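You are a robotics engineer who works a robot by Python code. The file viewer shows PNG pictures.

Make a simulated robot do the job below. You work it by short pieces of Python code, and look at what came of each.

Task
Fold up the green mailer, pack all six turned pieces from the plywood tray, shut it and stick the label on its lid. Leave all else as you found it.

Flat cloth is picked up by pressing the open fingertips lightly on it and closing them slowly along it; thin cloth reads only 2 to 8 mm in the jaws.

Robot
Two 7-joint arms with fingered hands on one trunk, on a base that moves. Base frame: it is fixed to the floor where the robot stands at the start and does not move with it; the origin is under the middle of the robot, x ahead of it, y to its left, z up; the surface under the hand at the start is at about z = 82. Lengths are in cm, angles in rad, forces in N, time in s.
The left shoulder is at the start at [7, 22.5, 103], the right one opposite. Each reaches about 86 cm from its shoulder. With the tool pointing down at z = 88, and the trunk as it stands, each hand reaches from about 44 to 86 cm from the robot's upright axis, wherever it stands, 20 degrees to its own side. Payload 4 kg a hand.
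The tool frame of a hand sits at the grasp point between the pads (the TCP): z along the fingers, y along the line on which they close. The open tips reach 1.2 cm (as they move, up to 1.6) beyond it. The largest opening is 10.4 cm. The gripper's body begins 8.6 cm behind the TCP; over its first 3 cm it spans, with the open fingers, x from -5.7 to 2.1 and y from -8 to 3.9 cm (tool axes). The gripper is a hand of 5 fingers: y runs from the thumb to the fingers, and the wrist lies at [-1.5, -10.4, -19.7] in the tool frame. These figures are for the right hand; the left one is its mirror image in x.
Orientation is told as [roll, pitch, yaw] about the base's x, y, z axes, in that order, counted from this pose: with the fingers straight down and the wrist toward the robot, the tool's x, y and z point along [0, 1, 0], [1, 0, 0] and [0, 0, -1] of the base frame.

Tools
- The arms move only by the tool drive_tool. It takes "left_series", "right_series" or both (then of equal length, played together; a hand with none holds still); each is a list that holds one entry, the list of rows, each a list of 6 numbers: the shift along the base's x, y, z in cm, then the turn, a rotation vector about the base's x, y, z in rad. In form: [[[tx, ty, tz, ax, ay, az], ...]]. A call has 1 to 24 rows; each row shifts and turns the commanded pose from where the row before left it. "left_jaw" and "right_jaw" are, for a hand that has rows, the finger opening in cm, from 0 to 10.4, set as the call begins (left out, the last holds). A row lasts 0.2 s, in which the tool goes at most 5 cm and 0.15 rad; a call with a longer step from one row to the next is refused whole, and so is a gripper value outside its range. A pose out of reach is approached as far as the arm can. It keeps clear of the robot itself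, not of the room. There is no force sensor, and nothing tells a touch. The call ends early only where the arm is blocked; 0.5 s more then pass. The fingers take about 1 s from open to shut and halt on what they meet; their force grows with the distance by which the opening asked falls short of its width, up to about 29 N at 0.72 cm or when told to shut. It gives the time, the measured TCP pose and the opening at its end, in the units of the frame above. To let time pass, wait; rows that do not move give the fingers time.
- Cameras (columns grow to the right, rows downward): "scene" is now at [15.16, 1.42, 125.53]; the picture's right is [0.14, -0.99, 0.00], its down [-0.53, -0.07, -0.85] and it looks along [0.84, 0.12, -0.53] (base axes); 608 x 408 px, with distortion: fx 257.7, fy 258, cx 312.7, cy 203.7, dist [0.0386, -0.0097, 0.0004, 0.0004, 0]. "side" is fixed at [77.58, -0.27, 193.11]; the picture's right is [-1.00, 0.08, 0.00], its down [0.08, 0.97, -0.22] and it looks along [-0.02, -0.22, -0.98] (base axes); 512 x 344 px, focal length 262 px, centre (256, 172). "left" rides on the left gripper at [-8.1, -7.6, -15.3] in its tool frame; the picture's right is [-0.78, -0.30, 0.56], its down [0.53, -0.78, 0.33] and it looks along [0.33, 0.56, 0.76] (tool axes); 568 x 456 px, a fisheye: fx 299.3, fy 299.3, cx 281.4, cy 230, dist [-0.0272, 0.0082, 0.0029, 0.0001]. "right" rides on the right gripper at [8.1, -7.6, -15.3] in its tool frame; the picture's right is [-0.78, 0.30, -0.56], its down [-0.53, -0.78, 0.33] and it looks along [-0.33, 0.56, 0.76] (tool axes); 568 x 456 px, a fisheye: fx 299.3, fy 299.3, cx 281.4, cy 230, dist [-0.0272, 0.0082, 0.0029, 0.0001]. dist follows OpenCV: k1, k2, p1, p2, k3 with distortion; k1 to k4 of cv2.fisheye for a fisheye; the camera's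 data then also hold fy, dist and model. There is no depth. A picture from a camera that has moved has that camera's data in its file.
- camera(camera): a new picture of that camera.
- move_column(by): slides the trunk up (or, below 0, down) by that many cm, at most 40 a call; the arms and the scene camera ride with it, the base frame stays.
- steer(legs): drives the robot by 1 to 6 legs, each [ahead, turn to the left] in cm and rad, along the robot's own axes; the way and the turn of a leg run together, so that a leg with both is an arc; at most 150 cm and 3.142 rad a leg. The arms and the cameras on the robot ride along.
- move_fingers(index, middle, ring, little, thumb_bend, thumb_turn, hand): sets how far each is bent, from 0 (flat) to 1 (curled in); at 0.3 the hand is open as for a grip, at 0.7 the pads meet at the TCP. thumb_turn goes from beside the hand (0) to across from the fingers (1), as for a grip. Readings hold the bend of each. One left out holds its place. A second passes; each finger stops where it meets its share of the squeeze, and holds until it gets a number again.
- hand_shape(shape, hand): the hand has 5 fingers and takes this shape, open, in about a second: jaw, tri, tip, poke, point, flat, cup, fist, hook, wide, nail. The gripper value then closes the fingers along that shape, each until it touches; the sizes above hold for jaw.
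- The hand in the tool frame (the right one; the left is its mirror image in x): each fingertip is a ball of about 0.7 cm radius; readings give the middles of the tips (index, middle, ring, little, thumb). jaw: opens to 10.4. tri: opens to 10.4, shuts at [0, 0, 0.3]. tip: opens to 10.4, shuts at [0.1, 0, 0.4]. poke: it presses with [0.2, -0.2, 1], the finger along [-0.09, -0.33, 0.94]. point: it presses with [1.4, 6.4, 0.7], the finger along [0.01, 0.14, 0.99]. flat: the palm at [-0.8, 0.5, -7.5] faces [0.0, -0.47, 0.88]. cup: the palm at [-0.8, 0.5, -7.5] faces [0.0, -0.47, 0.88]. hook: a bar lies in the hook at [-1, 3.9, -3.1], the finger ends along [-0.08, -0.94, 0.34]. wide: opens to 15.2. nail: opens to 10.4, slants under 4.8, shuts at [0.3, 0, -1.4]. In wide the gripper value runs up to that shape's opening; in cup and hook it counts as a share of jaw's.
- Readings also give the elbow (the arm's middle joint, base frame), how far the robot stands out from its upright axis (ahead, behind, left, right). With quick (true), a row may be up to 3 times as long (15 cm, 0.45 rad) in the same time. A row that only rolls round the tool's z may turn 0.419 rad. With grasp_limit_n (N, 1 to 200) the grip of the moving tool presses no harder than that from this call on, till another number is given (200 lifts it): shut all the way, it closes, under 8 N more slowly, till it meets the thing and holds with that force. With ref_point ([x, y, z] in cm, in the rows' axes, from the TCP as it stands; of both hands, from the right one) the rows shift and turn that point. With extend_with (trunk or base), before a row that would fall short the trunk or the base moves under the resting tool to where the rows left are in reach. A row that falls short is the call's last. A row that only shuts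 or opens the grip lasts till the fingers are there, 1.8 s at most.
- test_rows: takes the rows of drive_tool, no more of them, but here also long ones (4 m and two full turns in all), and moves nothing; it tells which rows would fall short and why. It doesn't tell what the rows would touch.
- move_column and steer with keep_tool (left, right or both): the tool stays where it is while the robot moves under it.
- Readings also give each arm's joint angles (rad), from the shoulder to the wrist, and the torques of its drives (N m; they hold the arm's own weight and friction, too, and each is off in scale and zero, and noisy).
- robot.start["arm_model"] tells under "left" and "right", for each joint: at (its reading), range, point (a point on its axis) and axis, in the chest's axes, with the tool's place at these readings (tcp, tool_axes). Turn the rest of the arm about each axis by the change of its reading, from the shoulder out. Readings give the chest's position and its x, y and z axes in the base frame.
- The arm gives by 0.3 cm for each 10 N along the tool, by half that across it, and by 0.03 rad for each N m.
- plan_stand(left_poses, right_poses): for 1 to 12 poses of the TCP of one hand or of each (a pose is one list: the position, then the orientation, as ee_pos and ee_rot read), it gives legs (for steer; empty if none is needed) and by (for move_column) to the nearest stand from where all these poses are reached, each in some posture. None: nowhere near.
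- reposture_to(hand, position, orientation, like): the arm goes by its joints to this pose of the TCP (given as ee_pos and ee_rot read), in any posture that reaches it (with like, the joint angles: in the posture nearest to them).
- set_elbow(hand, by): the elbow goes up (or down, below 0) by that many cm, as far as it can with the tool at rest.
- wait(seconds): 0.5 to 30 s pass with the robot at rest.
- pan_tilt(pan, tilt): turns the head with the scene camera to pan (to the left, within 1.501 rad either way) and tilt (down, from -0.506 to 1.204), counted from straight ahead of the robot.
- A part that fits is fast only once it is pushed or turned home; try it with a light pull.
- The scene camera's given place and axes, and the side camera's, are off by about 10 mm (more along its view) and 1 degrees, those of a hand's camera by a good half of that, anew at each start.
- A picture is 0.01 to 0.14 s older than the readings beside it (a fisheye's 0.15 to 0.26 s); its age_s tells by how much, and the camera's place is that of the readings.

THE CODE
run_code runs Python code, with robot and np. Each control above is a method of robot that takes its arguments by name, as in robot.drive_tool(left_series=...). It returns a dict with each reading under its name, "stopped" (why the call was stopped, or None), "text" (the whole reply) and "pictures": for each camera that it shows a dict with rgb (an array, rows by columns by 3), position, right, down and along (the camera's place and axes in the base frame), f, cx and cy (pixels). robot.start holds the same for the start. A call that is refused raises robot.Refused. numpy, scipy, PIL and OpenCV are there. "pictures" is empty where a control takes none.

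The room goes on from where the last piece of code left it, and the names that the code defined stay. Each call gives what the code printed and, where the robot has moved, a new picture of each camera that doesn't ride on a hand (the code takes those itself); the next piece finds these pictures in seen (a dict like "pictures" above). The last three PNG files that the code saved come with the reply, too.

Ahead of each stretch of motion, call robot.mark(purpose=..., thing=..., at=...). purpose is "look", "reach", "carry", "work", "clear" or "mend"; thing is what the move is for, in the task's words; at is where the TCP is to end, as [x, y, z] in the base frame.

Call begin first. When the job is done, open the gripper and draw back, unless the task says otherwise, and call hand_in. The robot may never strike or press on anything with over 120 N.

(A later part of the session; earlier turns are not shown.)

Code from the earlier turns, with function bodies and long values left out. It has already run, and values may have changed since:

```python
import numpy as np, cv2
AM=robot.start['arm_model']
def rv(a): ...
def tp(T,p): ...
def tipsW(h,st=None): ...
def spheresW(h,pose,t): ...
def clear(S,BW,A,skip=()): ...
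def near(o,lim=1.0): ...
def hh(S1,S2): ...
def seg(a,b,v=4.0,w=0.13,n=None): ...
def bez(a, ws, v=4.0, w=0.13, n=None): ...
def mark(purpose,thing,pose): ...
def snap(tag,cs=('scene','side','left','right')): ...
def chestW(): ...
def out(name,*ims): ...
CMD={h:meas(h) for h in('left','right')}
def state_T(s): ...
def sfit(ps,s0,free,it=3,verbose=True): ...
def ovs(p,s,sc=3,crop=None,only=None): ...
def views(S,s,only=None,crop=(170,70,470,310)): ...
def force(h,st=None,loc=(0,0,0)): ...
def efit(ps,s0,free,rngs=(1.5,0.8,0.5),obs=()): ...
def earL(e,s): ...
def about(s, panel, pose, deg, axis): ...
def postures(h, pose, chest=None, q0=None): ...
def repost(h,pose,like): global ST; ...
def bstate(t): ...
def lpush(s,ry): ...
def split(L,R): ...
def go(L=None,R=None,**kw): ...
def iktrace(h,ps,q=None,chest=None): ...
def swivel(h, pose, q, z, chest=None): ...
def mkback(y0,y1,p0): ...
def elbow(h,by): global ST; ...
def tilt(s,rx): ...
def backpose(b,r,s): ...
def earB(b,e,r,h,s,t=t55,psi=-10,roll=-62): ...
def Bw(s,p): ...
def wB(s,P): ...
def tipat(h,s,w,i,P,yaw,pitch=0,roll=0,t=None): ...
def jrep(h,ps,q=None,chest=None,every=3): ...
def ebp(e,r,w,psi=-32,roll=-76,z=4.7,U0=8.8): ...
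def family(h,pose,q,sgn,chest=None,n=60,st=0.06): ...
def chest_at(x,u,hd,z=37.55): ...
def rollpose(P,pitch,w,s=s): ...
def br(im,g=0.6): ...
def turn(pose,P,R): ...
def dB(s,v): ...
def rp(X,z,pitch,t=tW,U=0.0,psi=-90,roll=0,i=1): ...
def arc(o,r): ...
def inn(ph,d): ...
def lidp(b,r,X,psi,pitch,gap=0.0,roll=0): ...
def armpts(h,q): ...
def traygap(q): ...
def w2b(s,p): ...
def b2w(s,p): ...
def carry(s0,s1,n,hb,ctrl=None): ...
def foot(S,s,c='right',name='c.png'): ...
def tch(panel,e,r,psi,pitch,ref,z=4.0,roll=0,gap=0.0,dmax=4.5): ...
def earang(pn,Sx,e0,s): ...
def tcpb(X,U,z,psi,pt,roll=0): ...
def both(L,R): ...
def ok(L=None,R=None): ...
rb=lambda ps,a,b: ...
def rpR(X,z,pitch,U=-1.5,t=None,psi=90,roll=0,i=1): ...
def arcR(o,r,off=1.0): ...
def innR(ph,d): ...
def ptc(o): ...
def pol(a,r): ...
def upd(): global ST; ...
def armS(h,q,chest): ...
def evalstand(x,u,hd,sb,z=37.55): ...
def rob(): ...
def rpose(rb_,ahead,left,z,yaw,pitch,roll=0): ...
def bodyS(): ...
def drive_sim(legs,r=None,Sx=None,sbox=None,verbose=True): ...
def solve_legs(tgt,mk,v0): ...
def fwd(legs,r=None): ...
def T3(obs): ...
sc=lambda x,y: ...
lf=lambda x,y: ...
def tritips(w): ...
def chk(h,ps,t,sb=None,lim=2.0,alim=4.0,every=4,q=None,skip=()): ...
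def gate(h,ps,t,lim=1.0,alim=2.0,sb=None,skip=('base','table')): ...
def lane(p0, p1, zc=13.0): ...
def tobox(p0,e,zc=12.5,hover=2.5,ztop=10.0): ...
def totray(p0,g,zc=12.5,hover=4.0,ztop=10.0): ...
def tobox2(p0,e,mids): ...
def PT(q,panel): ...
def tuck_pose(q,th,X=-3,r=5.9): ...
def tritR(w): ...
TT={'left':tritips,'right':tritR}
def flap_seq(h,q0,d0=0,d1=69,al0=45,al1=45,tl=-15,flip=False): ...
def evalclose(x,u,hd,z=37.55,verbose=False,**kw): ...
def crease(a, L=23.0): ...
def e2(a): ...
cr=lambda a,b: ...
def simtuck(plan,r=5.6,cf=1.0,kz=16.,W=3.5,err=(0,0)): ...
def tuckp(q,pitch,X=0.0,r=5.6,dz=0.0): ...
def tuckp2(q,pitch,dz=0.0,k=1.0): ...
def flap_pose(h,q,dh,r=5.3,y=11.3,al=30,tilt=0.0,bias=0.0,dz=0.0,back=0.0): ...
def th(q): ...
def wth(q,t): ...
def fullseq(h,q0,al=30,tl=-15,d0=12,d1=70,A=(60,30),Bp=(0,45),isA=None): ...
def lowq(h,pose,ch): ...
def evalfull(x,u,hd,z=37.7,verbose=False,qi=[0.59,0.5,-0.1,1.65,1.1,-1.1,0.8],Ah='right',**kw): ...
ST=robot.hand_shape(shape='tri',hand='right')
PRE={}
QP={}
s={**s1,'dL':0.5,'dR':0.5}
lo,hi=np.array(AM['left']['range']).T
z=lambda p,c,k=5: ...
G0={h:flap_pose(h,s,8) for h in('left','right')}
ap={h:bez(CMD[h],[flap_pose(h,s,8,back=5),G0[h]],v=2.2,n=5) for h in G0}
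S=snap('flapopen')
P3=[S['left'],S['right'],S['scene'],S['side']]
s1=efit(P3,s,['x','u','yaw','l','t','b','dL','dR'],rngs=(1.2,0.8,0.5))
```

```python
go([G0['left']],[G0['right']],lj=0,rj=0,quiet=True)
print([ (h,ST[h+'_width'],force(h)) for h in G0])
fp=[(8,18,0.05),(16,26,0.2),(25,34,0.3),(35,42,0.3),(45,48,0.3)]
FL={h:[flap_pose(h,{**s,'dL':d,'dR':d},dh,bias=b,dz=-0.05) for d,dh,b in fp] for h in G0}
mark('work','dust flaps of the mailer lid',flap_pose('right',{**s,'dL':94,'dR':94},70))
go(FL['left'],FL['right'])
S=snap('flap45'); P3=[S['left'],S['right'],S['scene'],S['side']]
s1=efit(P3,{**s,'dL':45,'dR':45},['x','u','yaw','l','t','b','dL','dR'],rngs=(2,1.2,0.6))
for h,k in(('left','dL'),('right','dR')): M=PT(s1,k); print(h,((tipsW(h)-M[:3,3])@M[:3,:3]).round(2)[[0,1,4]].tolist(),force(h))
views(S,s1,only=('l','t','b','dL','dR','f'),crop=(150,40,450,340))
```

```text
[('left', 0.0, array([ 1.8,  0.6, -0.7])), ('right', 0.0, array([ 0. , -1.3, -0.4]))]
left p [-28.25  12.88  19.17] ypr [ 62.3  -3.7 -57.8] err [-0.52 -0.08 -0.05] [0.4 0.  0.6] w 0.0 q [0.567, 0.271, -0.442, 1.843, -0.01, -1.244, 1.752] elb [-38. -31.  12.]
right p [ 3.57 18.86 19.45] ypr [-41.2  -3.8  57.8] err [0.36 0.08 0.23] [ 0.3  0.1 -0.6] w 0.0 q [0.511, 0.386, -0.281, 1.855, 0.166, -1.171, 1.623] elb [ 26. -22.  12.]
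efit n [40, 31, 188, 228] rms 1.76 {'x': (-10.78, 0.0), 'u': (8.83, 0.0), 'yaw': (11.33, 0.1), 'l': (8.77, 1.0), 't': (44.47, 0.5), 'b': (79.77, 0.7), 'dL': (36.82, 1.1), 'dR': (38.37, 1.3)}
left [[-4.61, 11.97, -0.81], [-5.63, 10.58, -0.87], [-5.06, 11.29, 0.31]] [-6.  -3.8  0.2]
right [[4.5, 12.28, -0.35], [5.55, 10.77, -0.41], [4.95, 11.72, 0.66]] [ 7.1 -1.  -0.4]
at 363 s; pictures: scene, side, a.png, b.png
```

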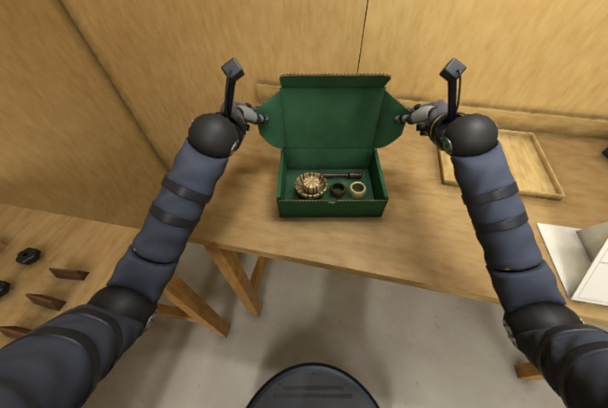

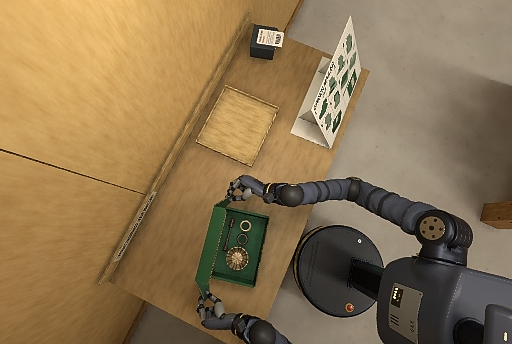

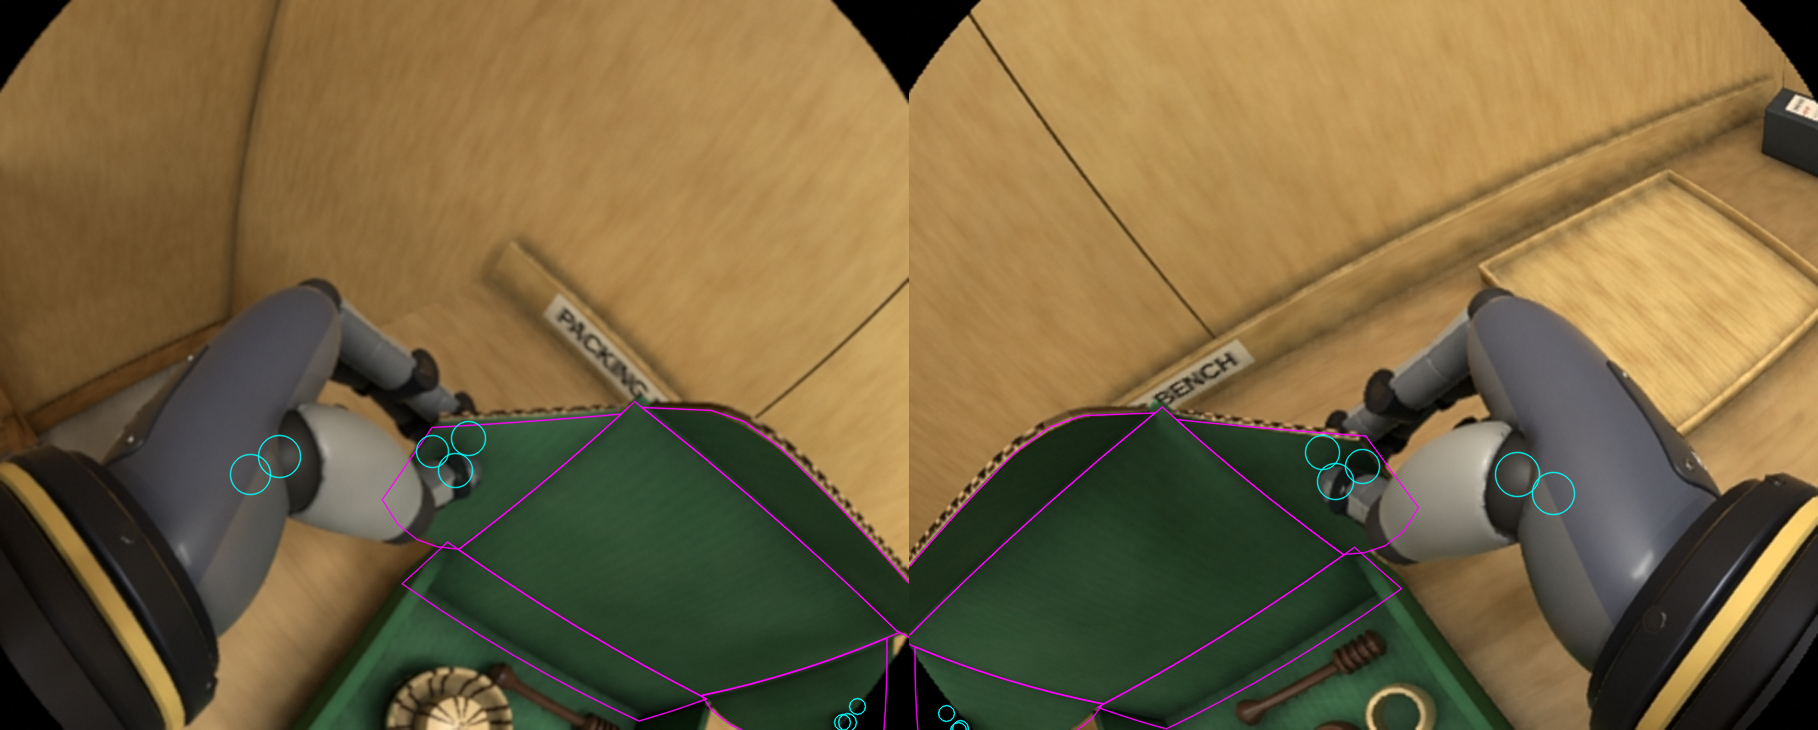

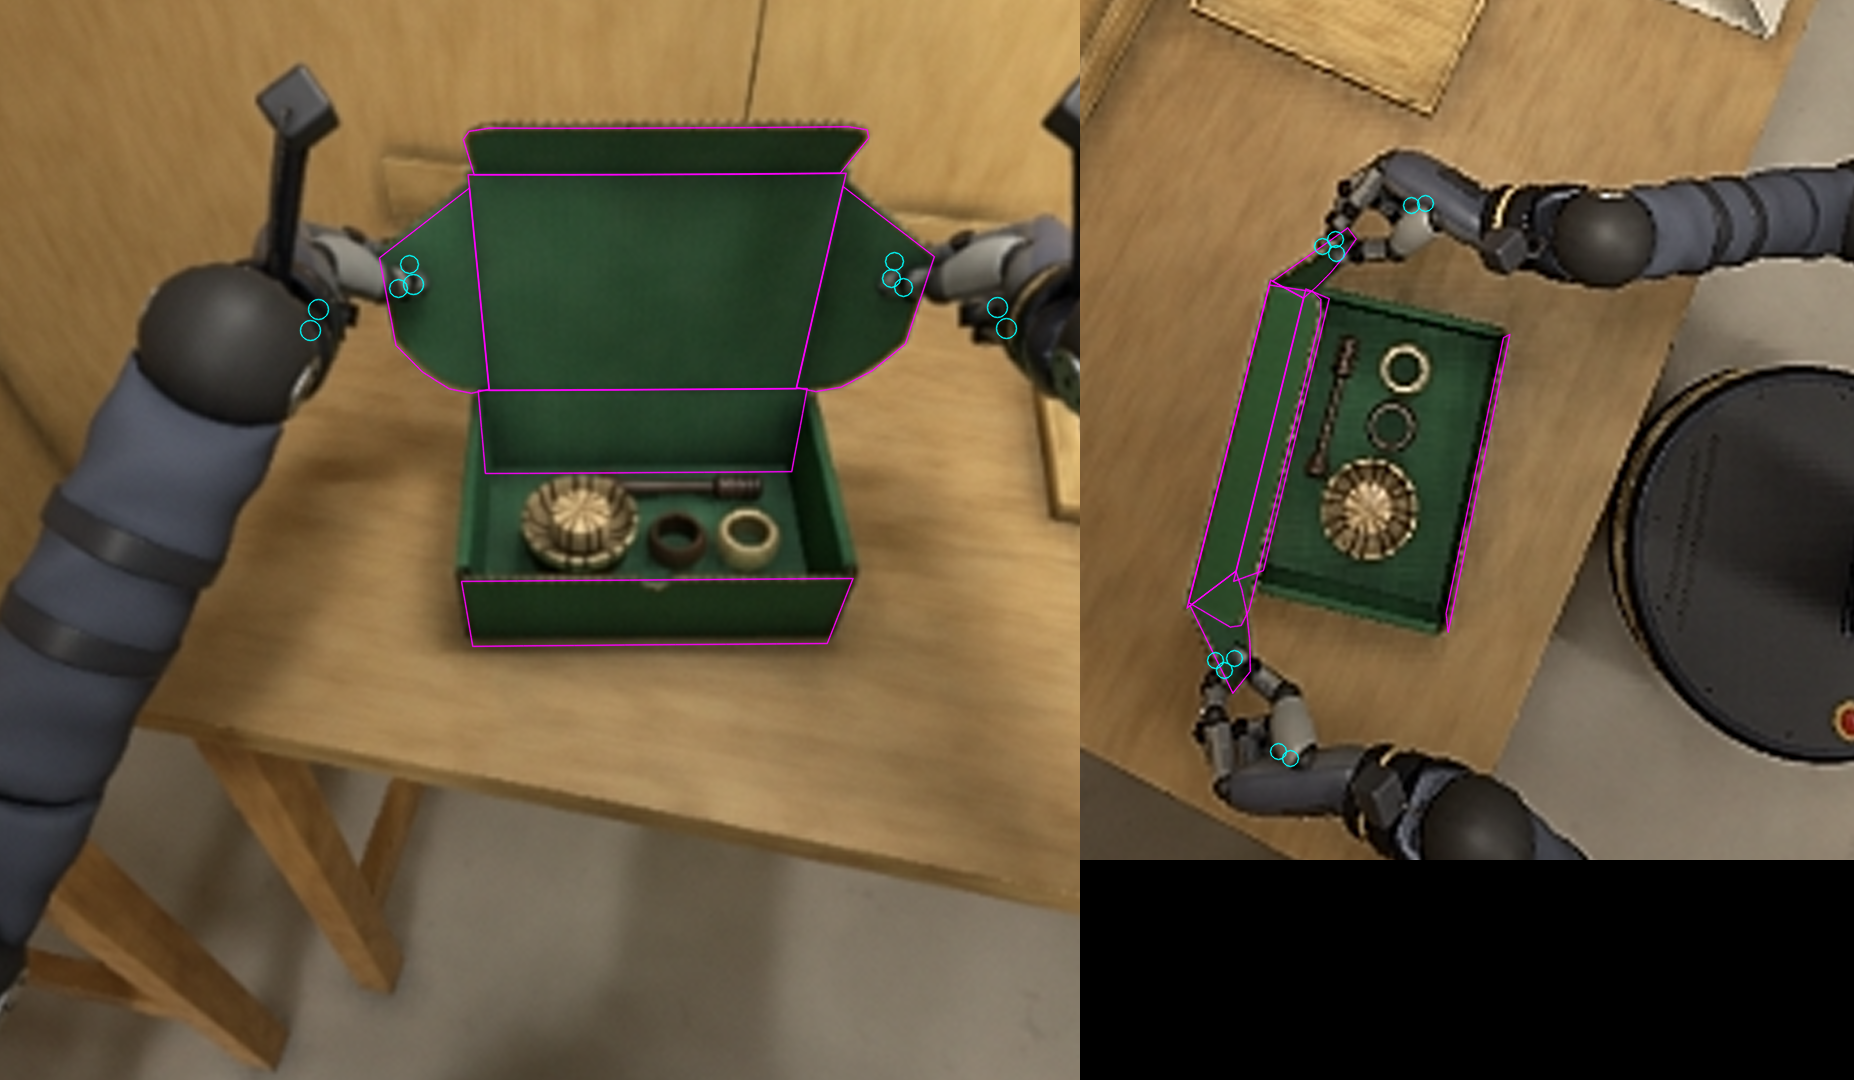

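```python
s={**s,'x':s1['x'],'u':s1['u'],'yaw':11.0,'b':80.5,'l':6.8}
fp=[(53,53,0.45),(63,58,0.5),(73,63,0.55),(83,67,0.6),(92,71,0.6)]
FL={h:[flap_pose(h,{**s,'dL':d,'dR':d},dh,r=5.1,bias=b,dz=-0.05) for d,dh,b in fp] for h in G0}
for h in G0: print(h,wB(s,CMD[h][0]).round(2),[wB(s,p[0]).round(2).tolist() for p in FL[h]])
print(hh(spheresW('left',FL['left'][-1],TT['left'](0.1)),spheresW('right',FL['right'][-1],TT['right'](0.1))))
go(FL['left'],FL['right'])
S=snap('flap90'); P3=[S['left'],S['right'],S['scene'],S['side']]
s1=efit(P3,{**s,'dL':90,'dR':90},['x','u','yaw','l','t','b','dL','dR'],rngs=(2,1.2,0.6))
for h,k in(('left','dL'),('right','dR')): M=PT(s1,k); print(h,((tipsW(h)-M[:3,3])@M[:3,:3]).round(2)[[0,1,4]].tolist(),force(h),wB(s1,tipsW(h)).round(2)[[0,1,4]].tolist())
views(S,s1,only=('l','t','b','dL','dR','f'),crop=(150,40,450,340))
```

```text
left [-15.85   7.29  19.22] [[-14.92, 6.42, 19.19], [-14.13, 5.9, 19.22], [-13.26, 5.51, 19.24], [-12.34, 5.28, 19.25], [-11.53, 5.2, 19.25]]
right [15.62  7.1  19.22] [[14.92, 6.42, 19.19], [14.13, 5.9, 19.22], [13.26, 5.51, 19.24], [12.34, 5.28, 19.25], [11.53, 5.2, 19.25]]
(5.8, 21, 21)
left p [-23.76  11.67  19.28] ypr [ 84.9  -1.4 -57.8] err [-0.67 -0.06  0.03] [0.4 0.1 1.7] w 0.0 q [0.689, 0.112, -0.757, 1.758, -0.466, -1.669, 2.204] elb [-33. -27.  13.]
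right p [ 0.36 16.2  19.41] ypr [-62.3  -1.1  57.6] err [0.81 0.07 0.16] [ 0.3 -0.2 -1.3] w 0.0 q [0.545, 0.168, -0.492, 1.876, -0.435, -1.518, 1.983] elb [ 18. -21.  11.]
efit n [20, 17, 108, 119] rms 1.7 {'x': (-10.76, 0.0), 'u': (8.72, 0.0), 'yaw': (11.07, 0.1), 'l': (-11.11, 6.9), 't': (48.95, 1.4), 'b': (92.26, 4.7), 'dL': (94.73, 0.9), 'dR': (94.9, 1.0)}
left [[-3.77, 11.59, -0.94], [-4.56, 10.12, -1.03], [-4.5, 11.08, 0.22]] [-10.6  -5.2  -1.1] [[-12.48, 6.29, 19.79], [-12.5, 5.28, 18.46], [-11.26, 5.59, 19.38]]
right [[3.91, 11.68, -0.85], [4.79, 10.06, -1.14], [4.77, 11.16, 0.1]] [12.2  0.8 -0.9] [[12.37, 6.17, 19.89], [12.58, 5.03, 18.43], [11.34, 5.33, 19.5]]
at 365 s; pictures: scene, side, a.png, b.png
```

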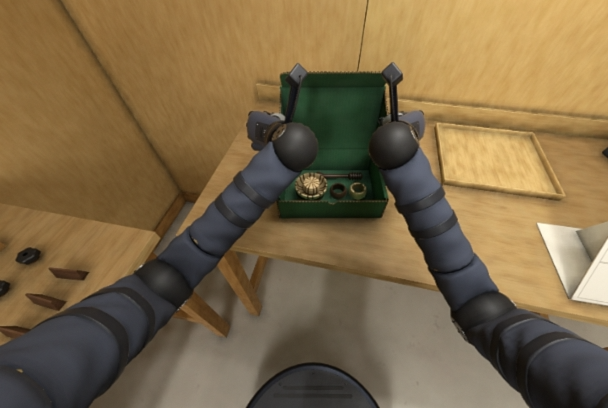

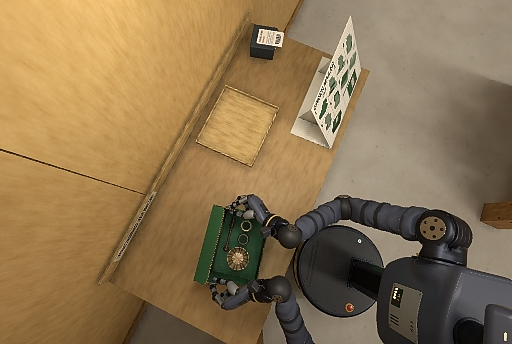

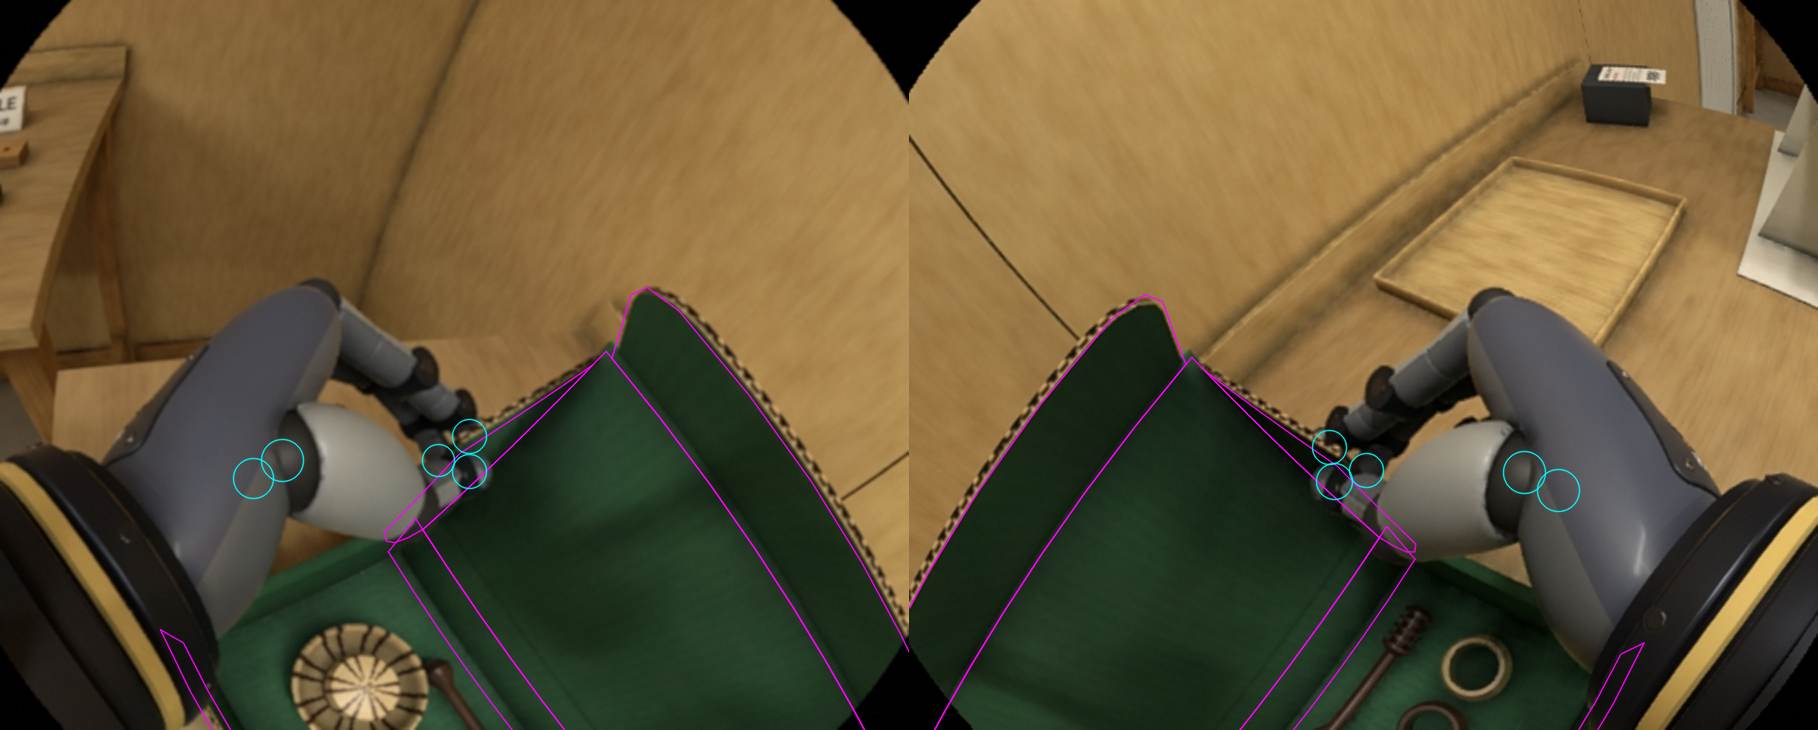

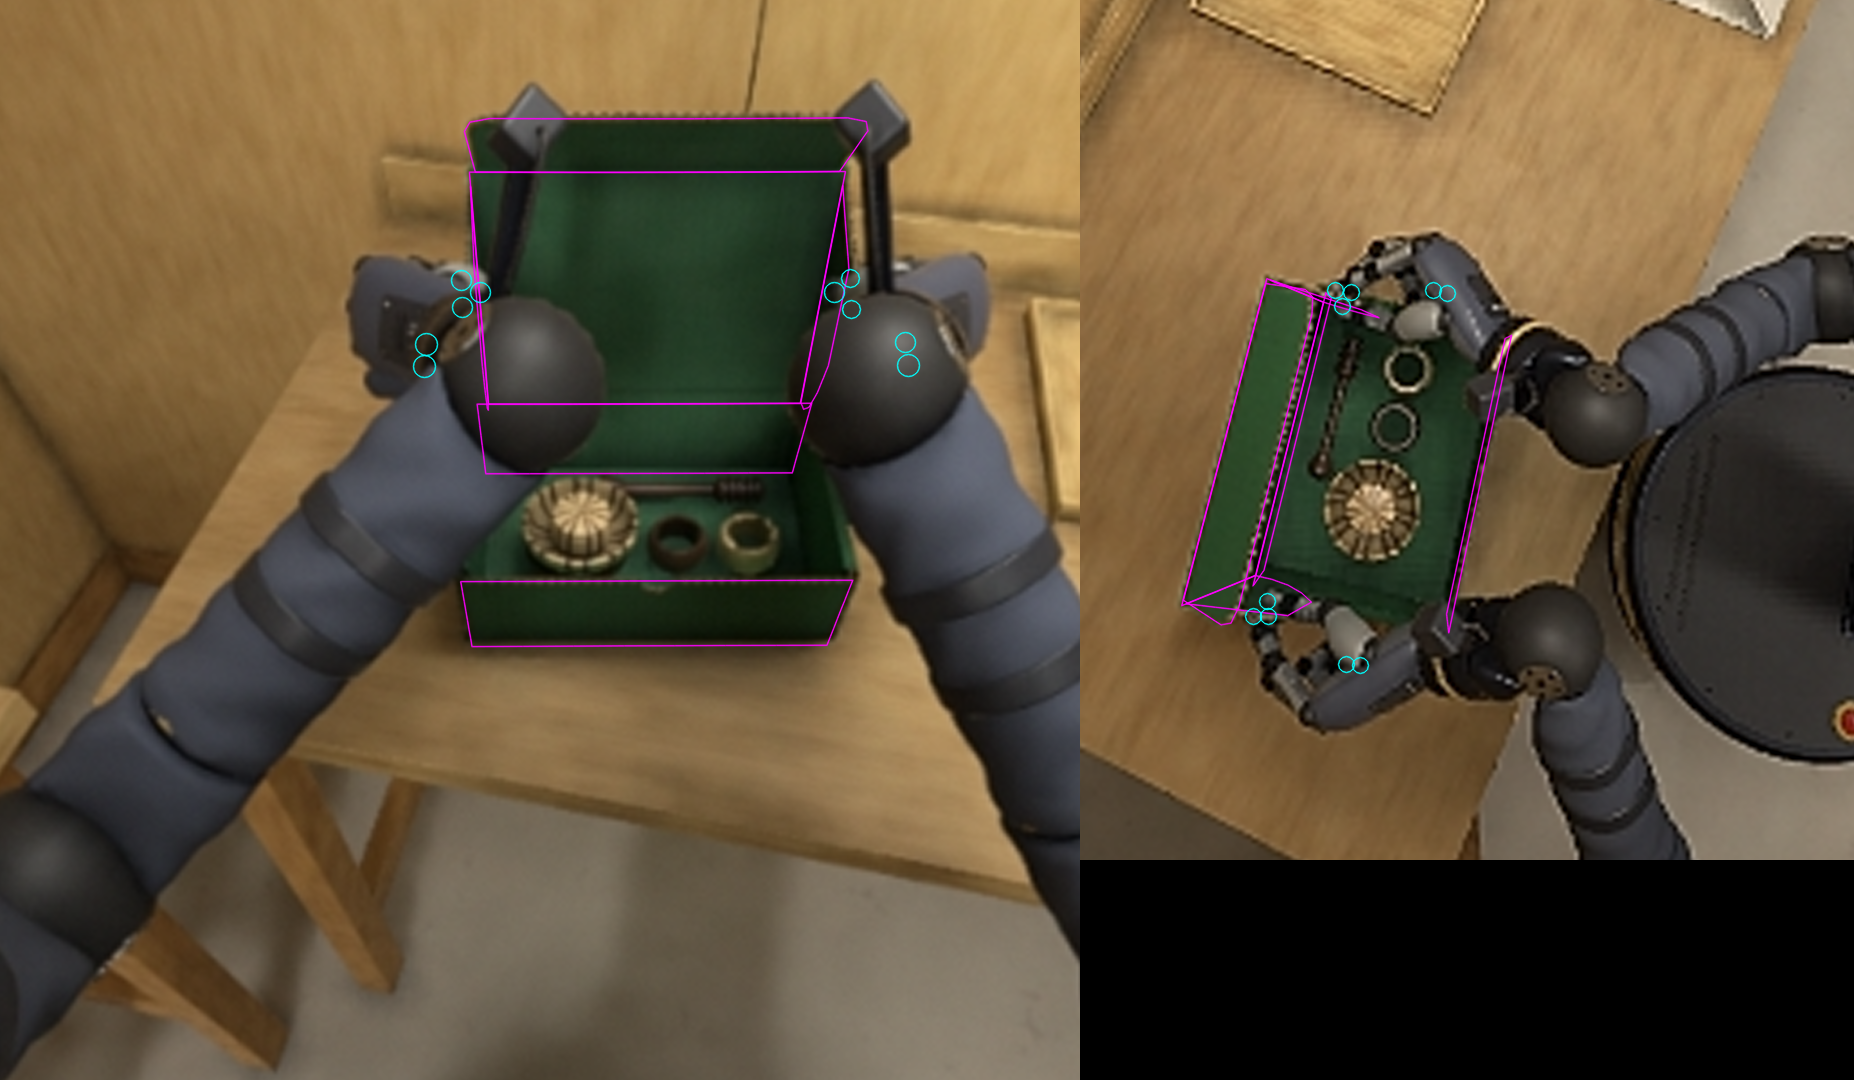

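```python
s1=efit(P3,{**s1,'b':81,'l':6,'t':46},['x','u','yaw','l','dL','dR'],rngs=(1.2,0.6)); s=dict(s1)
GL={h:np.array(ST[h+'_fingertips'])[[0,1,4,4]].mean(0) for h in G0}; C0={h:CMD[h] for h in G0}
HP=tp(PT(s,'l'),[0,0,-0.15]); Xb=state_T(s)[:3,0]; th0=th(s); print(th0,wB(s,HP))
def swing(h,a,lag,inw=0.0):
    p,R=C0[h]; G=p+R@GL[h]; Ra=rv(Xb*np.radians(a)); R2=rv(Xb*np.radians(a-lag))@R; sg=1 if h=='right' else -1
    return (HP+Ra@(G-HP)-R2@GL[h]-sg*Xb*inw,R2)
sw=[(7,3),(14,6),(21,10),(27,13),(33,16),(39,19),(44,21)]
SW={h:[swing(h,a,lag,0.1) for a,lag in sw] for h in G0}
for h in G0:
    Q,E,El=iktrace(h,SW[h]); q=wth(s,th0-44); print(h,Q[-1].round(2),El[-1].round(0),wB(s,SW[h][-1][0]).round(1),near(clear(np.vstack([spheresW(h,SW[h][-1],ST[h+'_fingertips']),armS(h,Q[-1],chestW())]),state_T(q),q,('dL','dR')),3))
mark('work','lid of the mailer',SW['right'][-1])
go(SW['left'][:4],SW['right'][:4])
S=snap('swing66'); P3=[S['left'],S['right'],S['scene'],S['side']]
s1=efit(P3,wth(s,th0-27),['x','u','yaw','l','dL','dR'],rngs=(2,1.2,0.6)); print(th(s1))
for h,k in(('left','dL'),('right','dR')): M=PT(s1,k); print(h,((tipsW(h)-M[:3,3])@M[:3,:3]).round(2)[[0,1,4]].tolist(),force(h),wB(s1,tipsW(h)).round(2)[[0,1,4]].tolist())
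views(S,s1,only=('l','t','b','dL','dR','f'),crop=(150,40,450,340))
```

```text
efit n [22, 20, 110, 113] rms 1.94 {'x': (-10.72, 0.0), 'u': (8.67, 0.0), 'yaw': (10.89, 0.1), 'l': (4.97, 0.2), 'dL': (92.68, 0.7), 'dR': (94.41, 0.9)}
94.02891037721328 [-0.     9.962  7.644]
left [ 0.41  0.26 -1.    1.81 -0.97 -1.45  2.7 ] [-36. -36.   9.] [-11.5  -1.5  12.9] {'sL': (1.2, 13), 'oL': (1.3, 13), 'efL': (1.6, 13), 'iL': (1.6, 13), 'f': (2.0, 3)}
right [ 0.15  0.29 -0.62  1.93 -0.98 -1.1   2.56] [ 24. -32.   7.] [11.4 -1.4 12.9] {'sR': (1.2, 13), 'oR': (1.3, 13), 'iR': (1.6, 13), 'efR': (1.6, 13), 'f': (2.0, 13)}
left p [-22.64   6.65  16.77] ypr [ 71.8  12.5 -72. ] err [-0.56 -0.41  0.82] [ 1.7 -0.   1.3] w 0.0 q [0.487, 0.211, -0.899, 1.874, -0.777, -1.529, 2.471] elb [-36. -33.  10.]
right p [ 1.14 11.46 16.8 ] ypr [-50.5  12.2  71.9] err [0.79 0.04 0.83] [ 1.4  0.7 -1.7] w 0.0 q [0.288, 0.271, -0.59, 2.0, -0.73, -1.286, 2.304] elb [ 23. -28.   8.]
efit n [12, 10, 49, 165] rms 2.2 {'x': (-10.54, 0.0), 'u': (7.94, 0.0), 'yaw': (10.68, 0.2), 'l': (29.14, 0.5), 'dL': (90.52, 1.6), 'dR': (94.67, 0.7)}
69.85534205111774
left [[-4.13, 12.04, -0.47], [-5.5, 10.54, -0.61], [-5.15, 11.66, 0.62]] [-10.8  -4.4   7.8] [[-12.28, 1.78, 17.53], [-12.41, 1.01, 15.66], [-11.18, 0.97, 16.83]]
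right [[3.74, 12.01, -0.82], [4.97, 10.62, -1.12], [4.86, 11.47, 0.28]] [12.9 -1.4  5.8] [[12.37, 2.12, 17.62], [12.57, 1.42, 15.89], [11.18, 1.34, 16.76]]
at 366 s; pictures: scene, side, a.png, b.png
```

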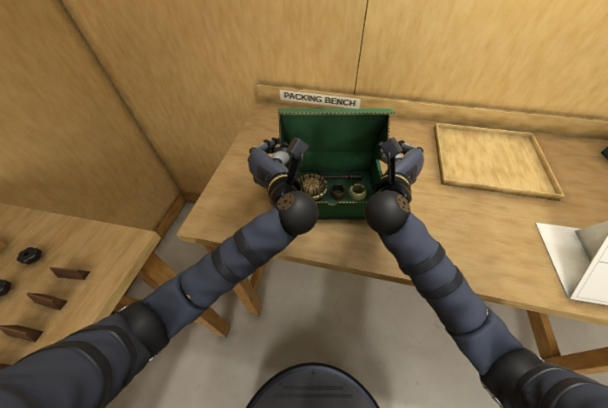

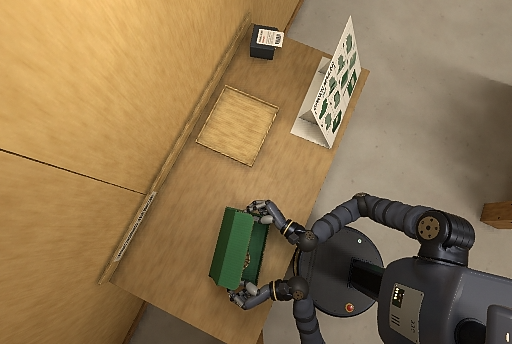

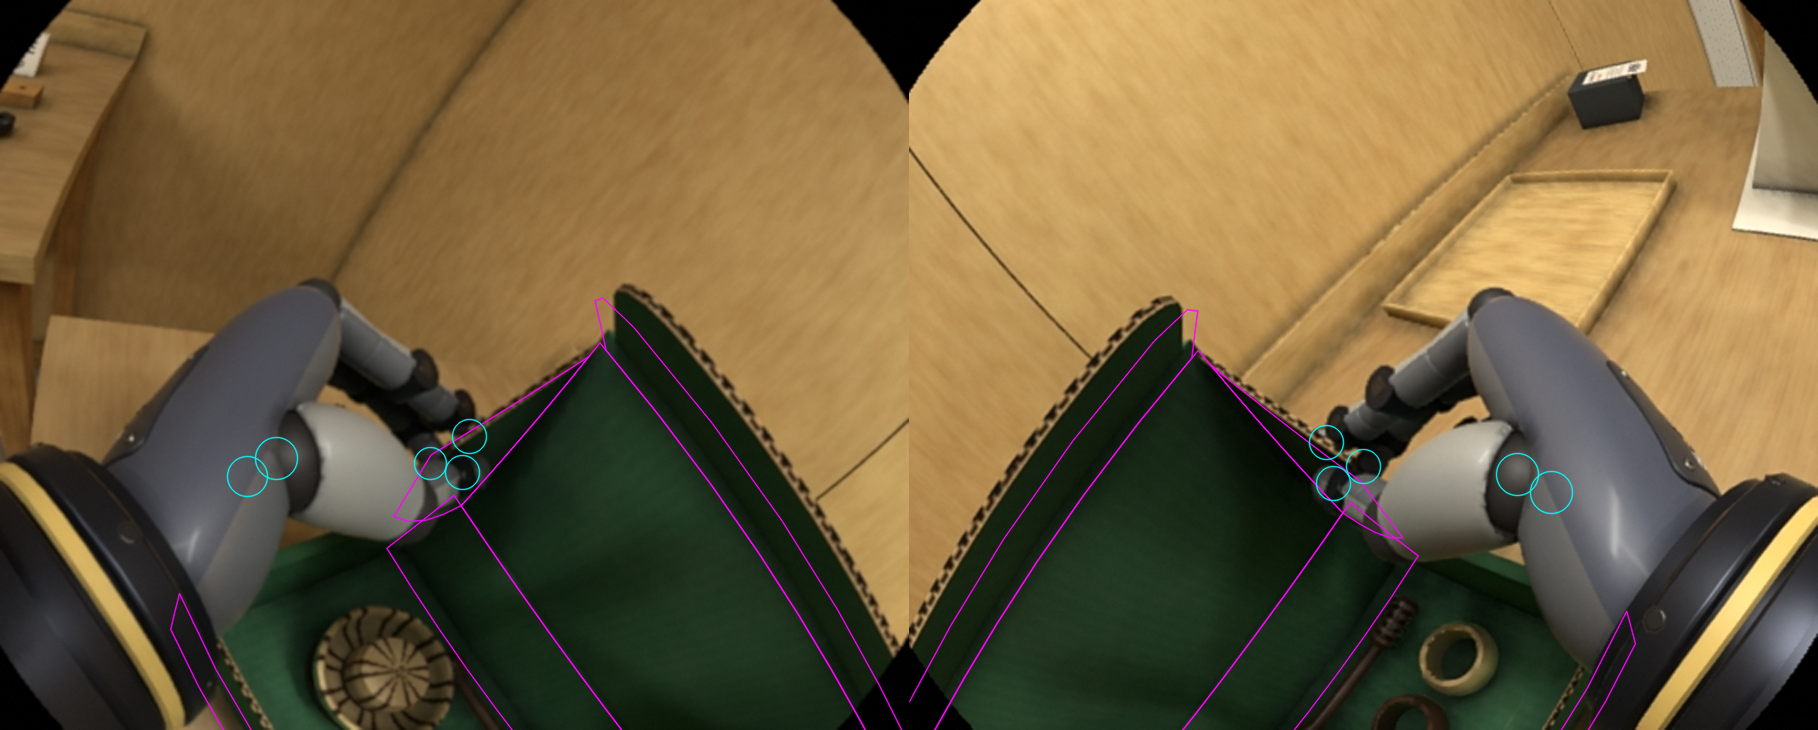

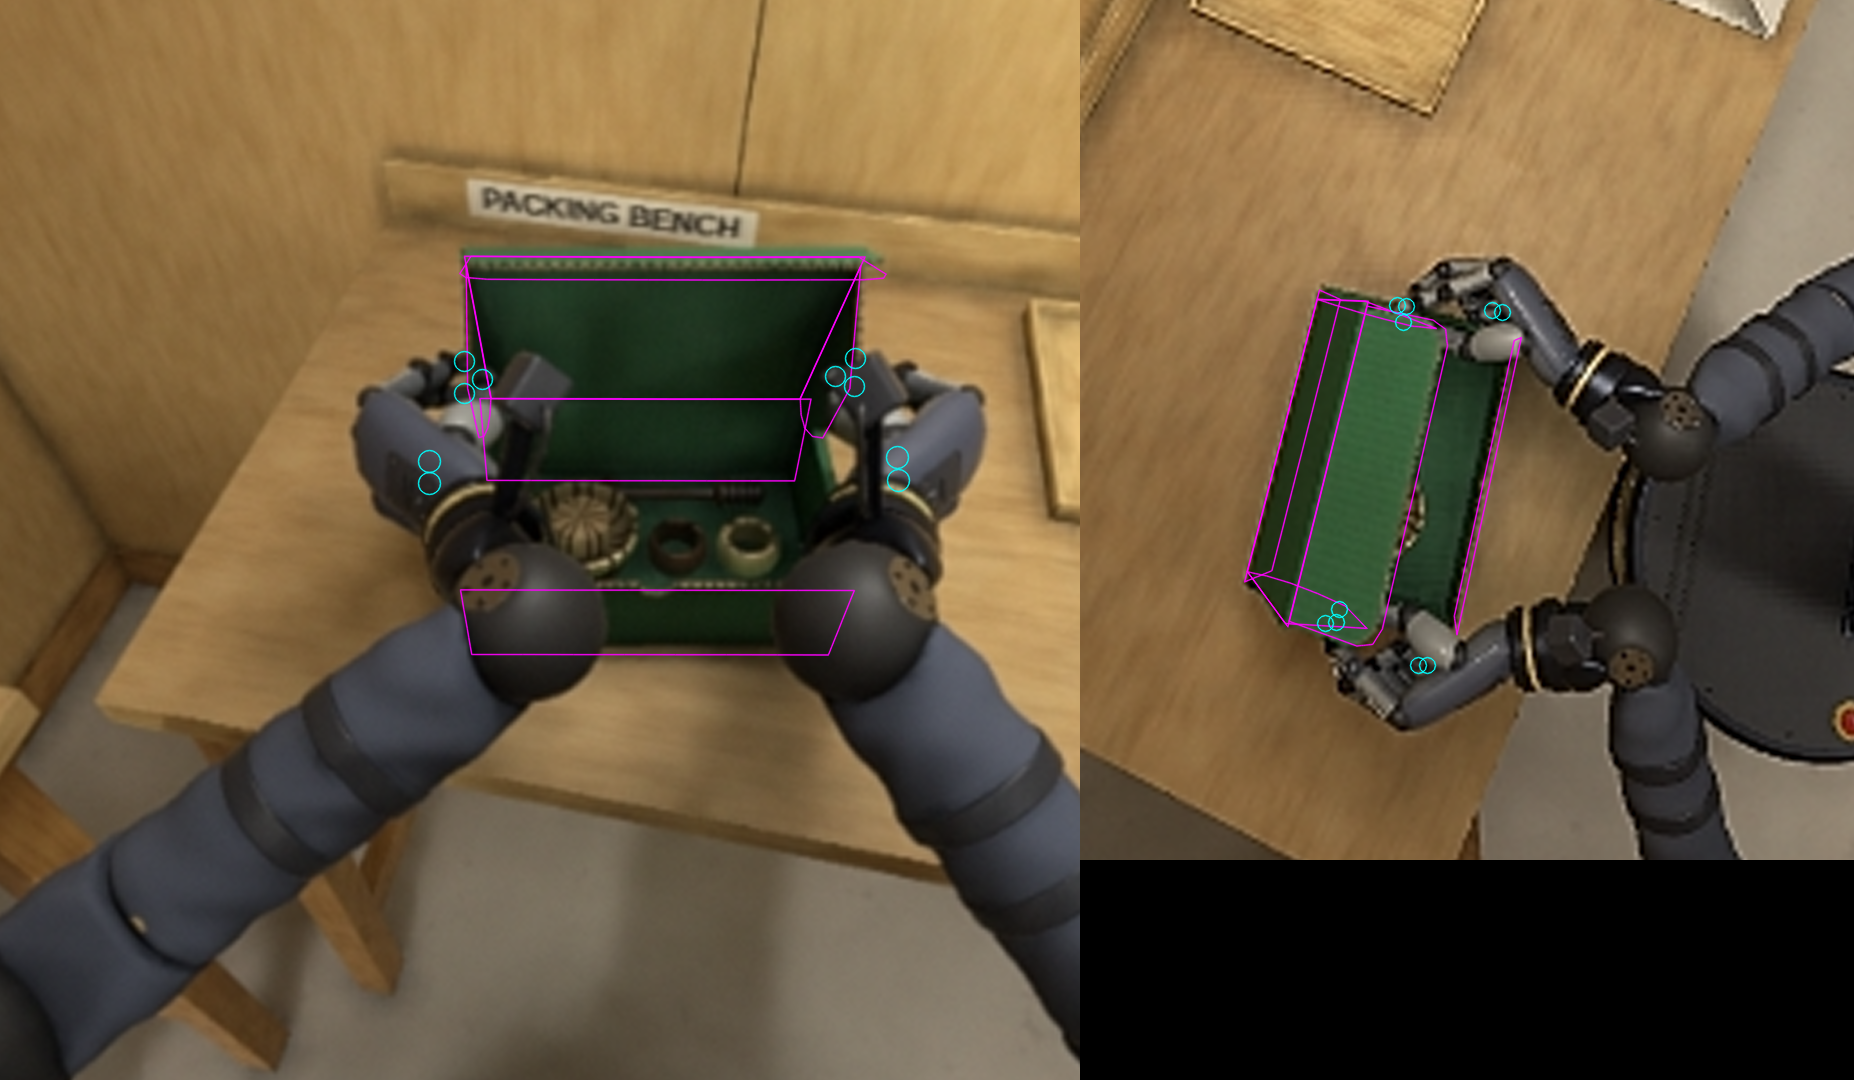

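```python
s2=sfit(P3,s1,['x','u','yaw','l','t','b','z'],it=3)
s2=efit(P3,s2,['x','u','yaw','l','t','b','z','dL','dR'],rngs=(1.2,0.8,0.6)); print(th(s2))
z=lambda p,c,k=5,g=0.45: cv2.resize(br(p['rgb'][c[1]:c[3],c[0]:c[2]],g),None,fx=k,fy=k,interpolation=cv2.INTER_CUBIC)
out('a.png',z(S['left'],(150,260,380,456),4),z(S['right'],(190,260,420,456),4))
out('b.png',z(S['scene'],(240,100,430,230),6),z(S['side'],(195,190,300,320),7))
out('c.png',ovs(S['left'],s2,1.6,only=('l','t','b','dL','dR','f','sL','iL')),ovs(S['right'],s2,1.6,only=('l','t','b','dL','dR','f','sR','iR')))
```

```text
sfit 9463 -> 4438 {'x': -10.56, 'u': 8.25, 'yaw': 10.44, 'l': 28.85, 't': 45.96, 'b': 80.31, 'z': 0.26}
efit n [15, 9, 72, 174] rms 2.05 {'x': (-10.42, 0.0), 'u': (8.13, 0.0), 'yaw': (10.7, 0.2), 'l': (24.37, 0.6), 't': (49.81, 1.6), 'b': (83.03, 0.4), 'z': (-0.06, 0.1), 'dL': (87.36, 1.5), 'dR': (95.94, 0.7)}
72.60121975560776
at 366 s; pictures: a.png, b.png, c.png
```

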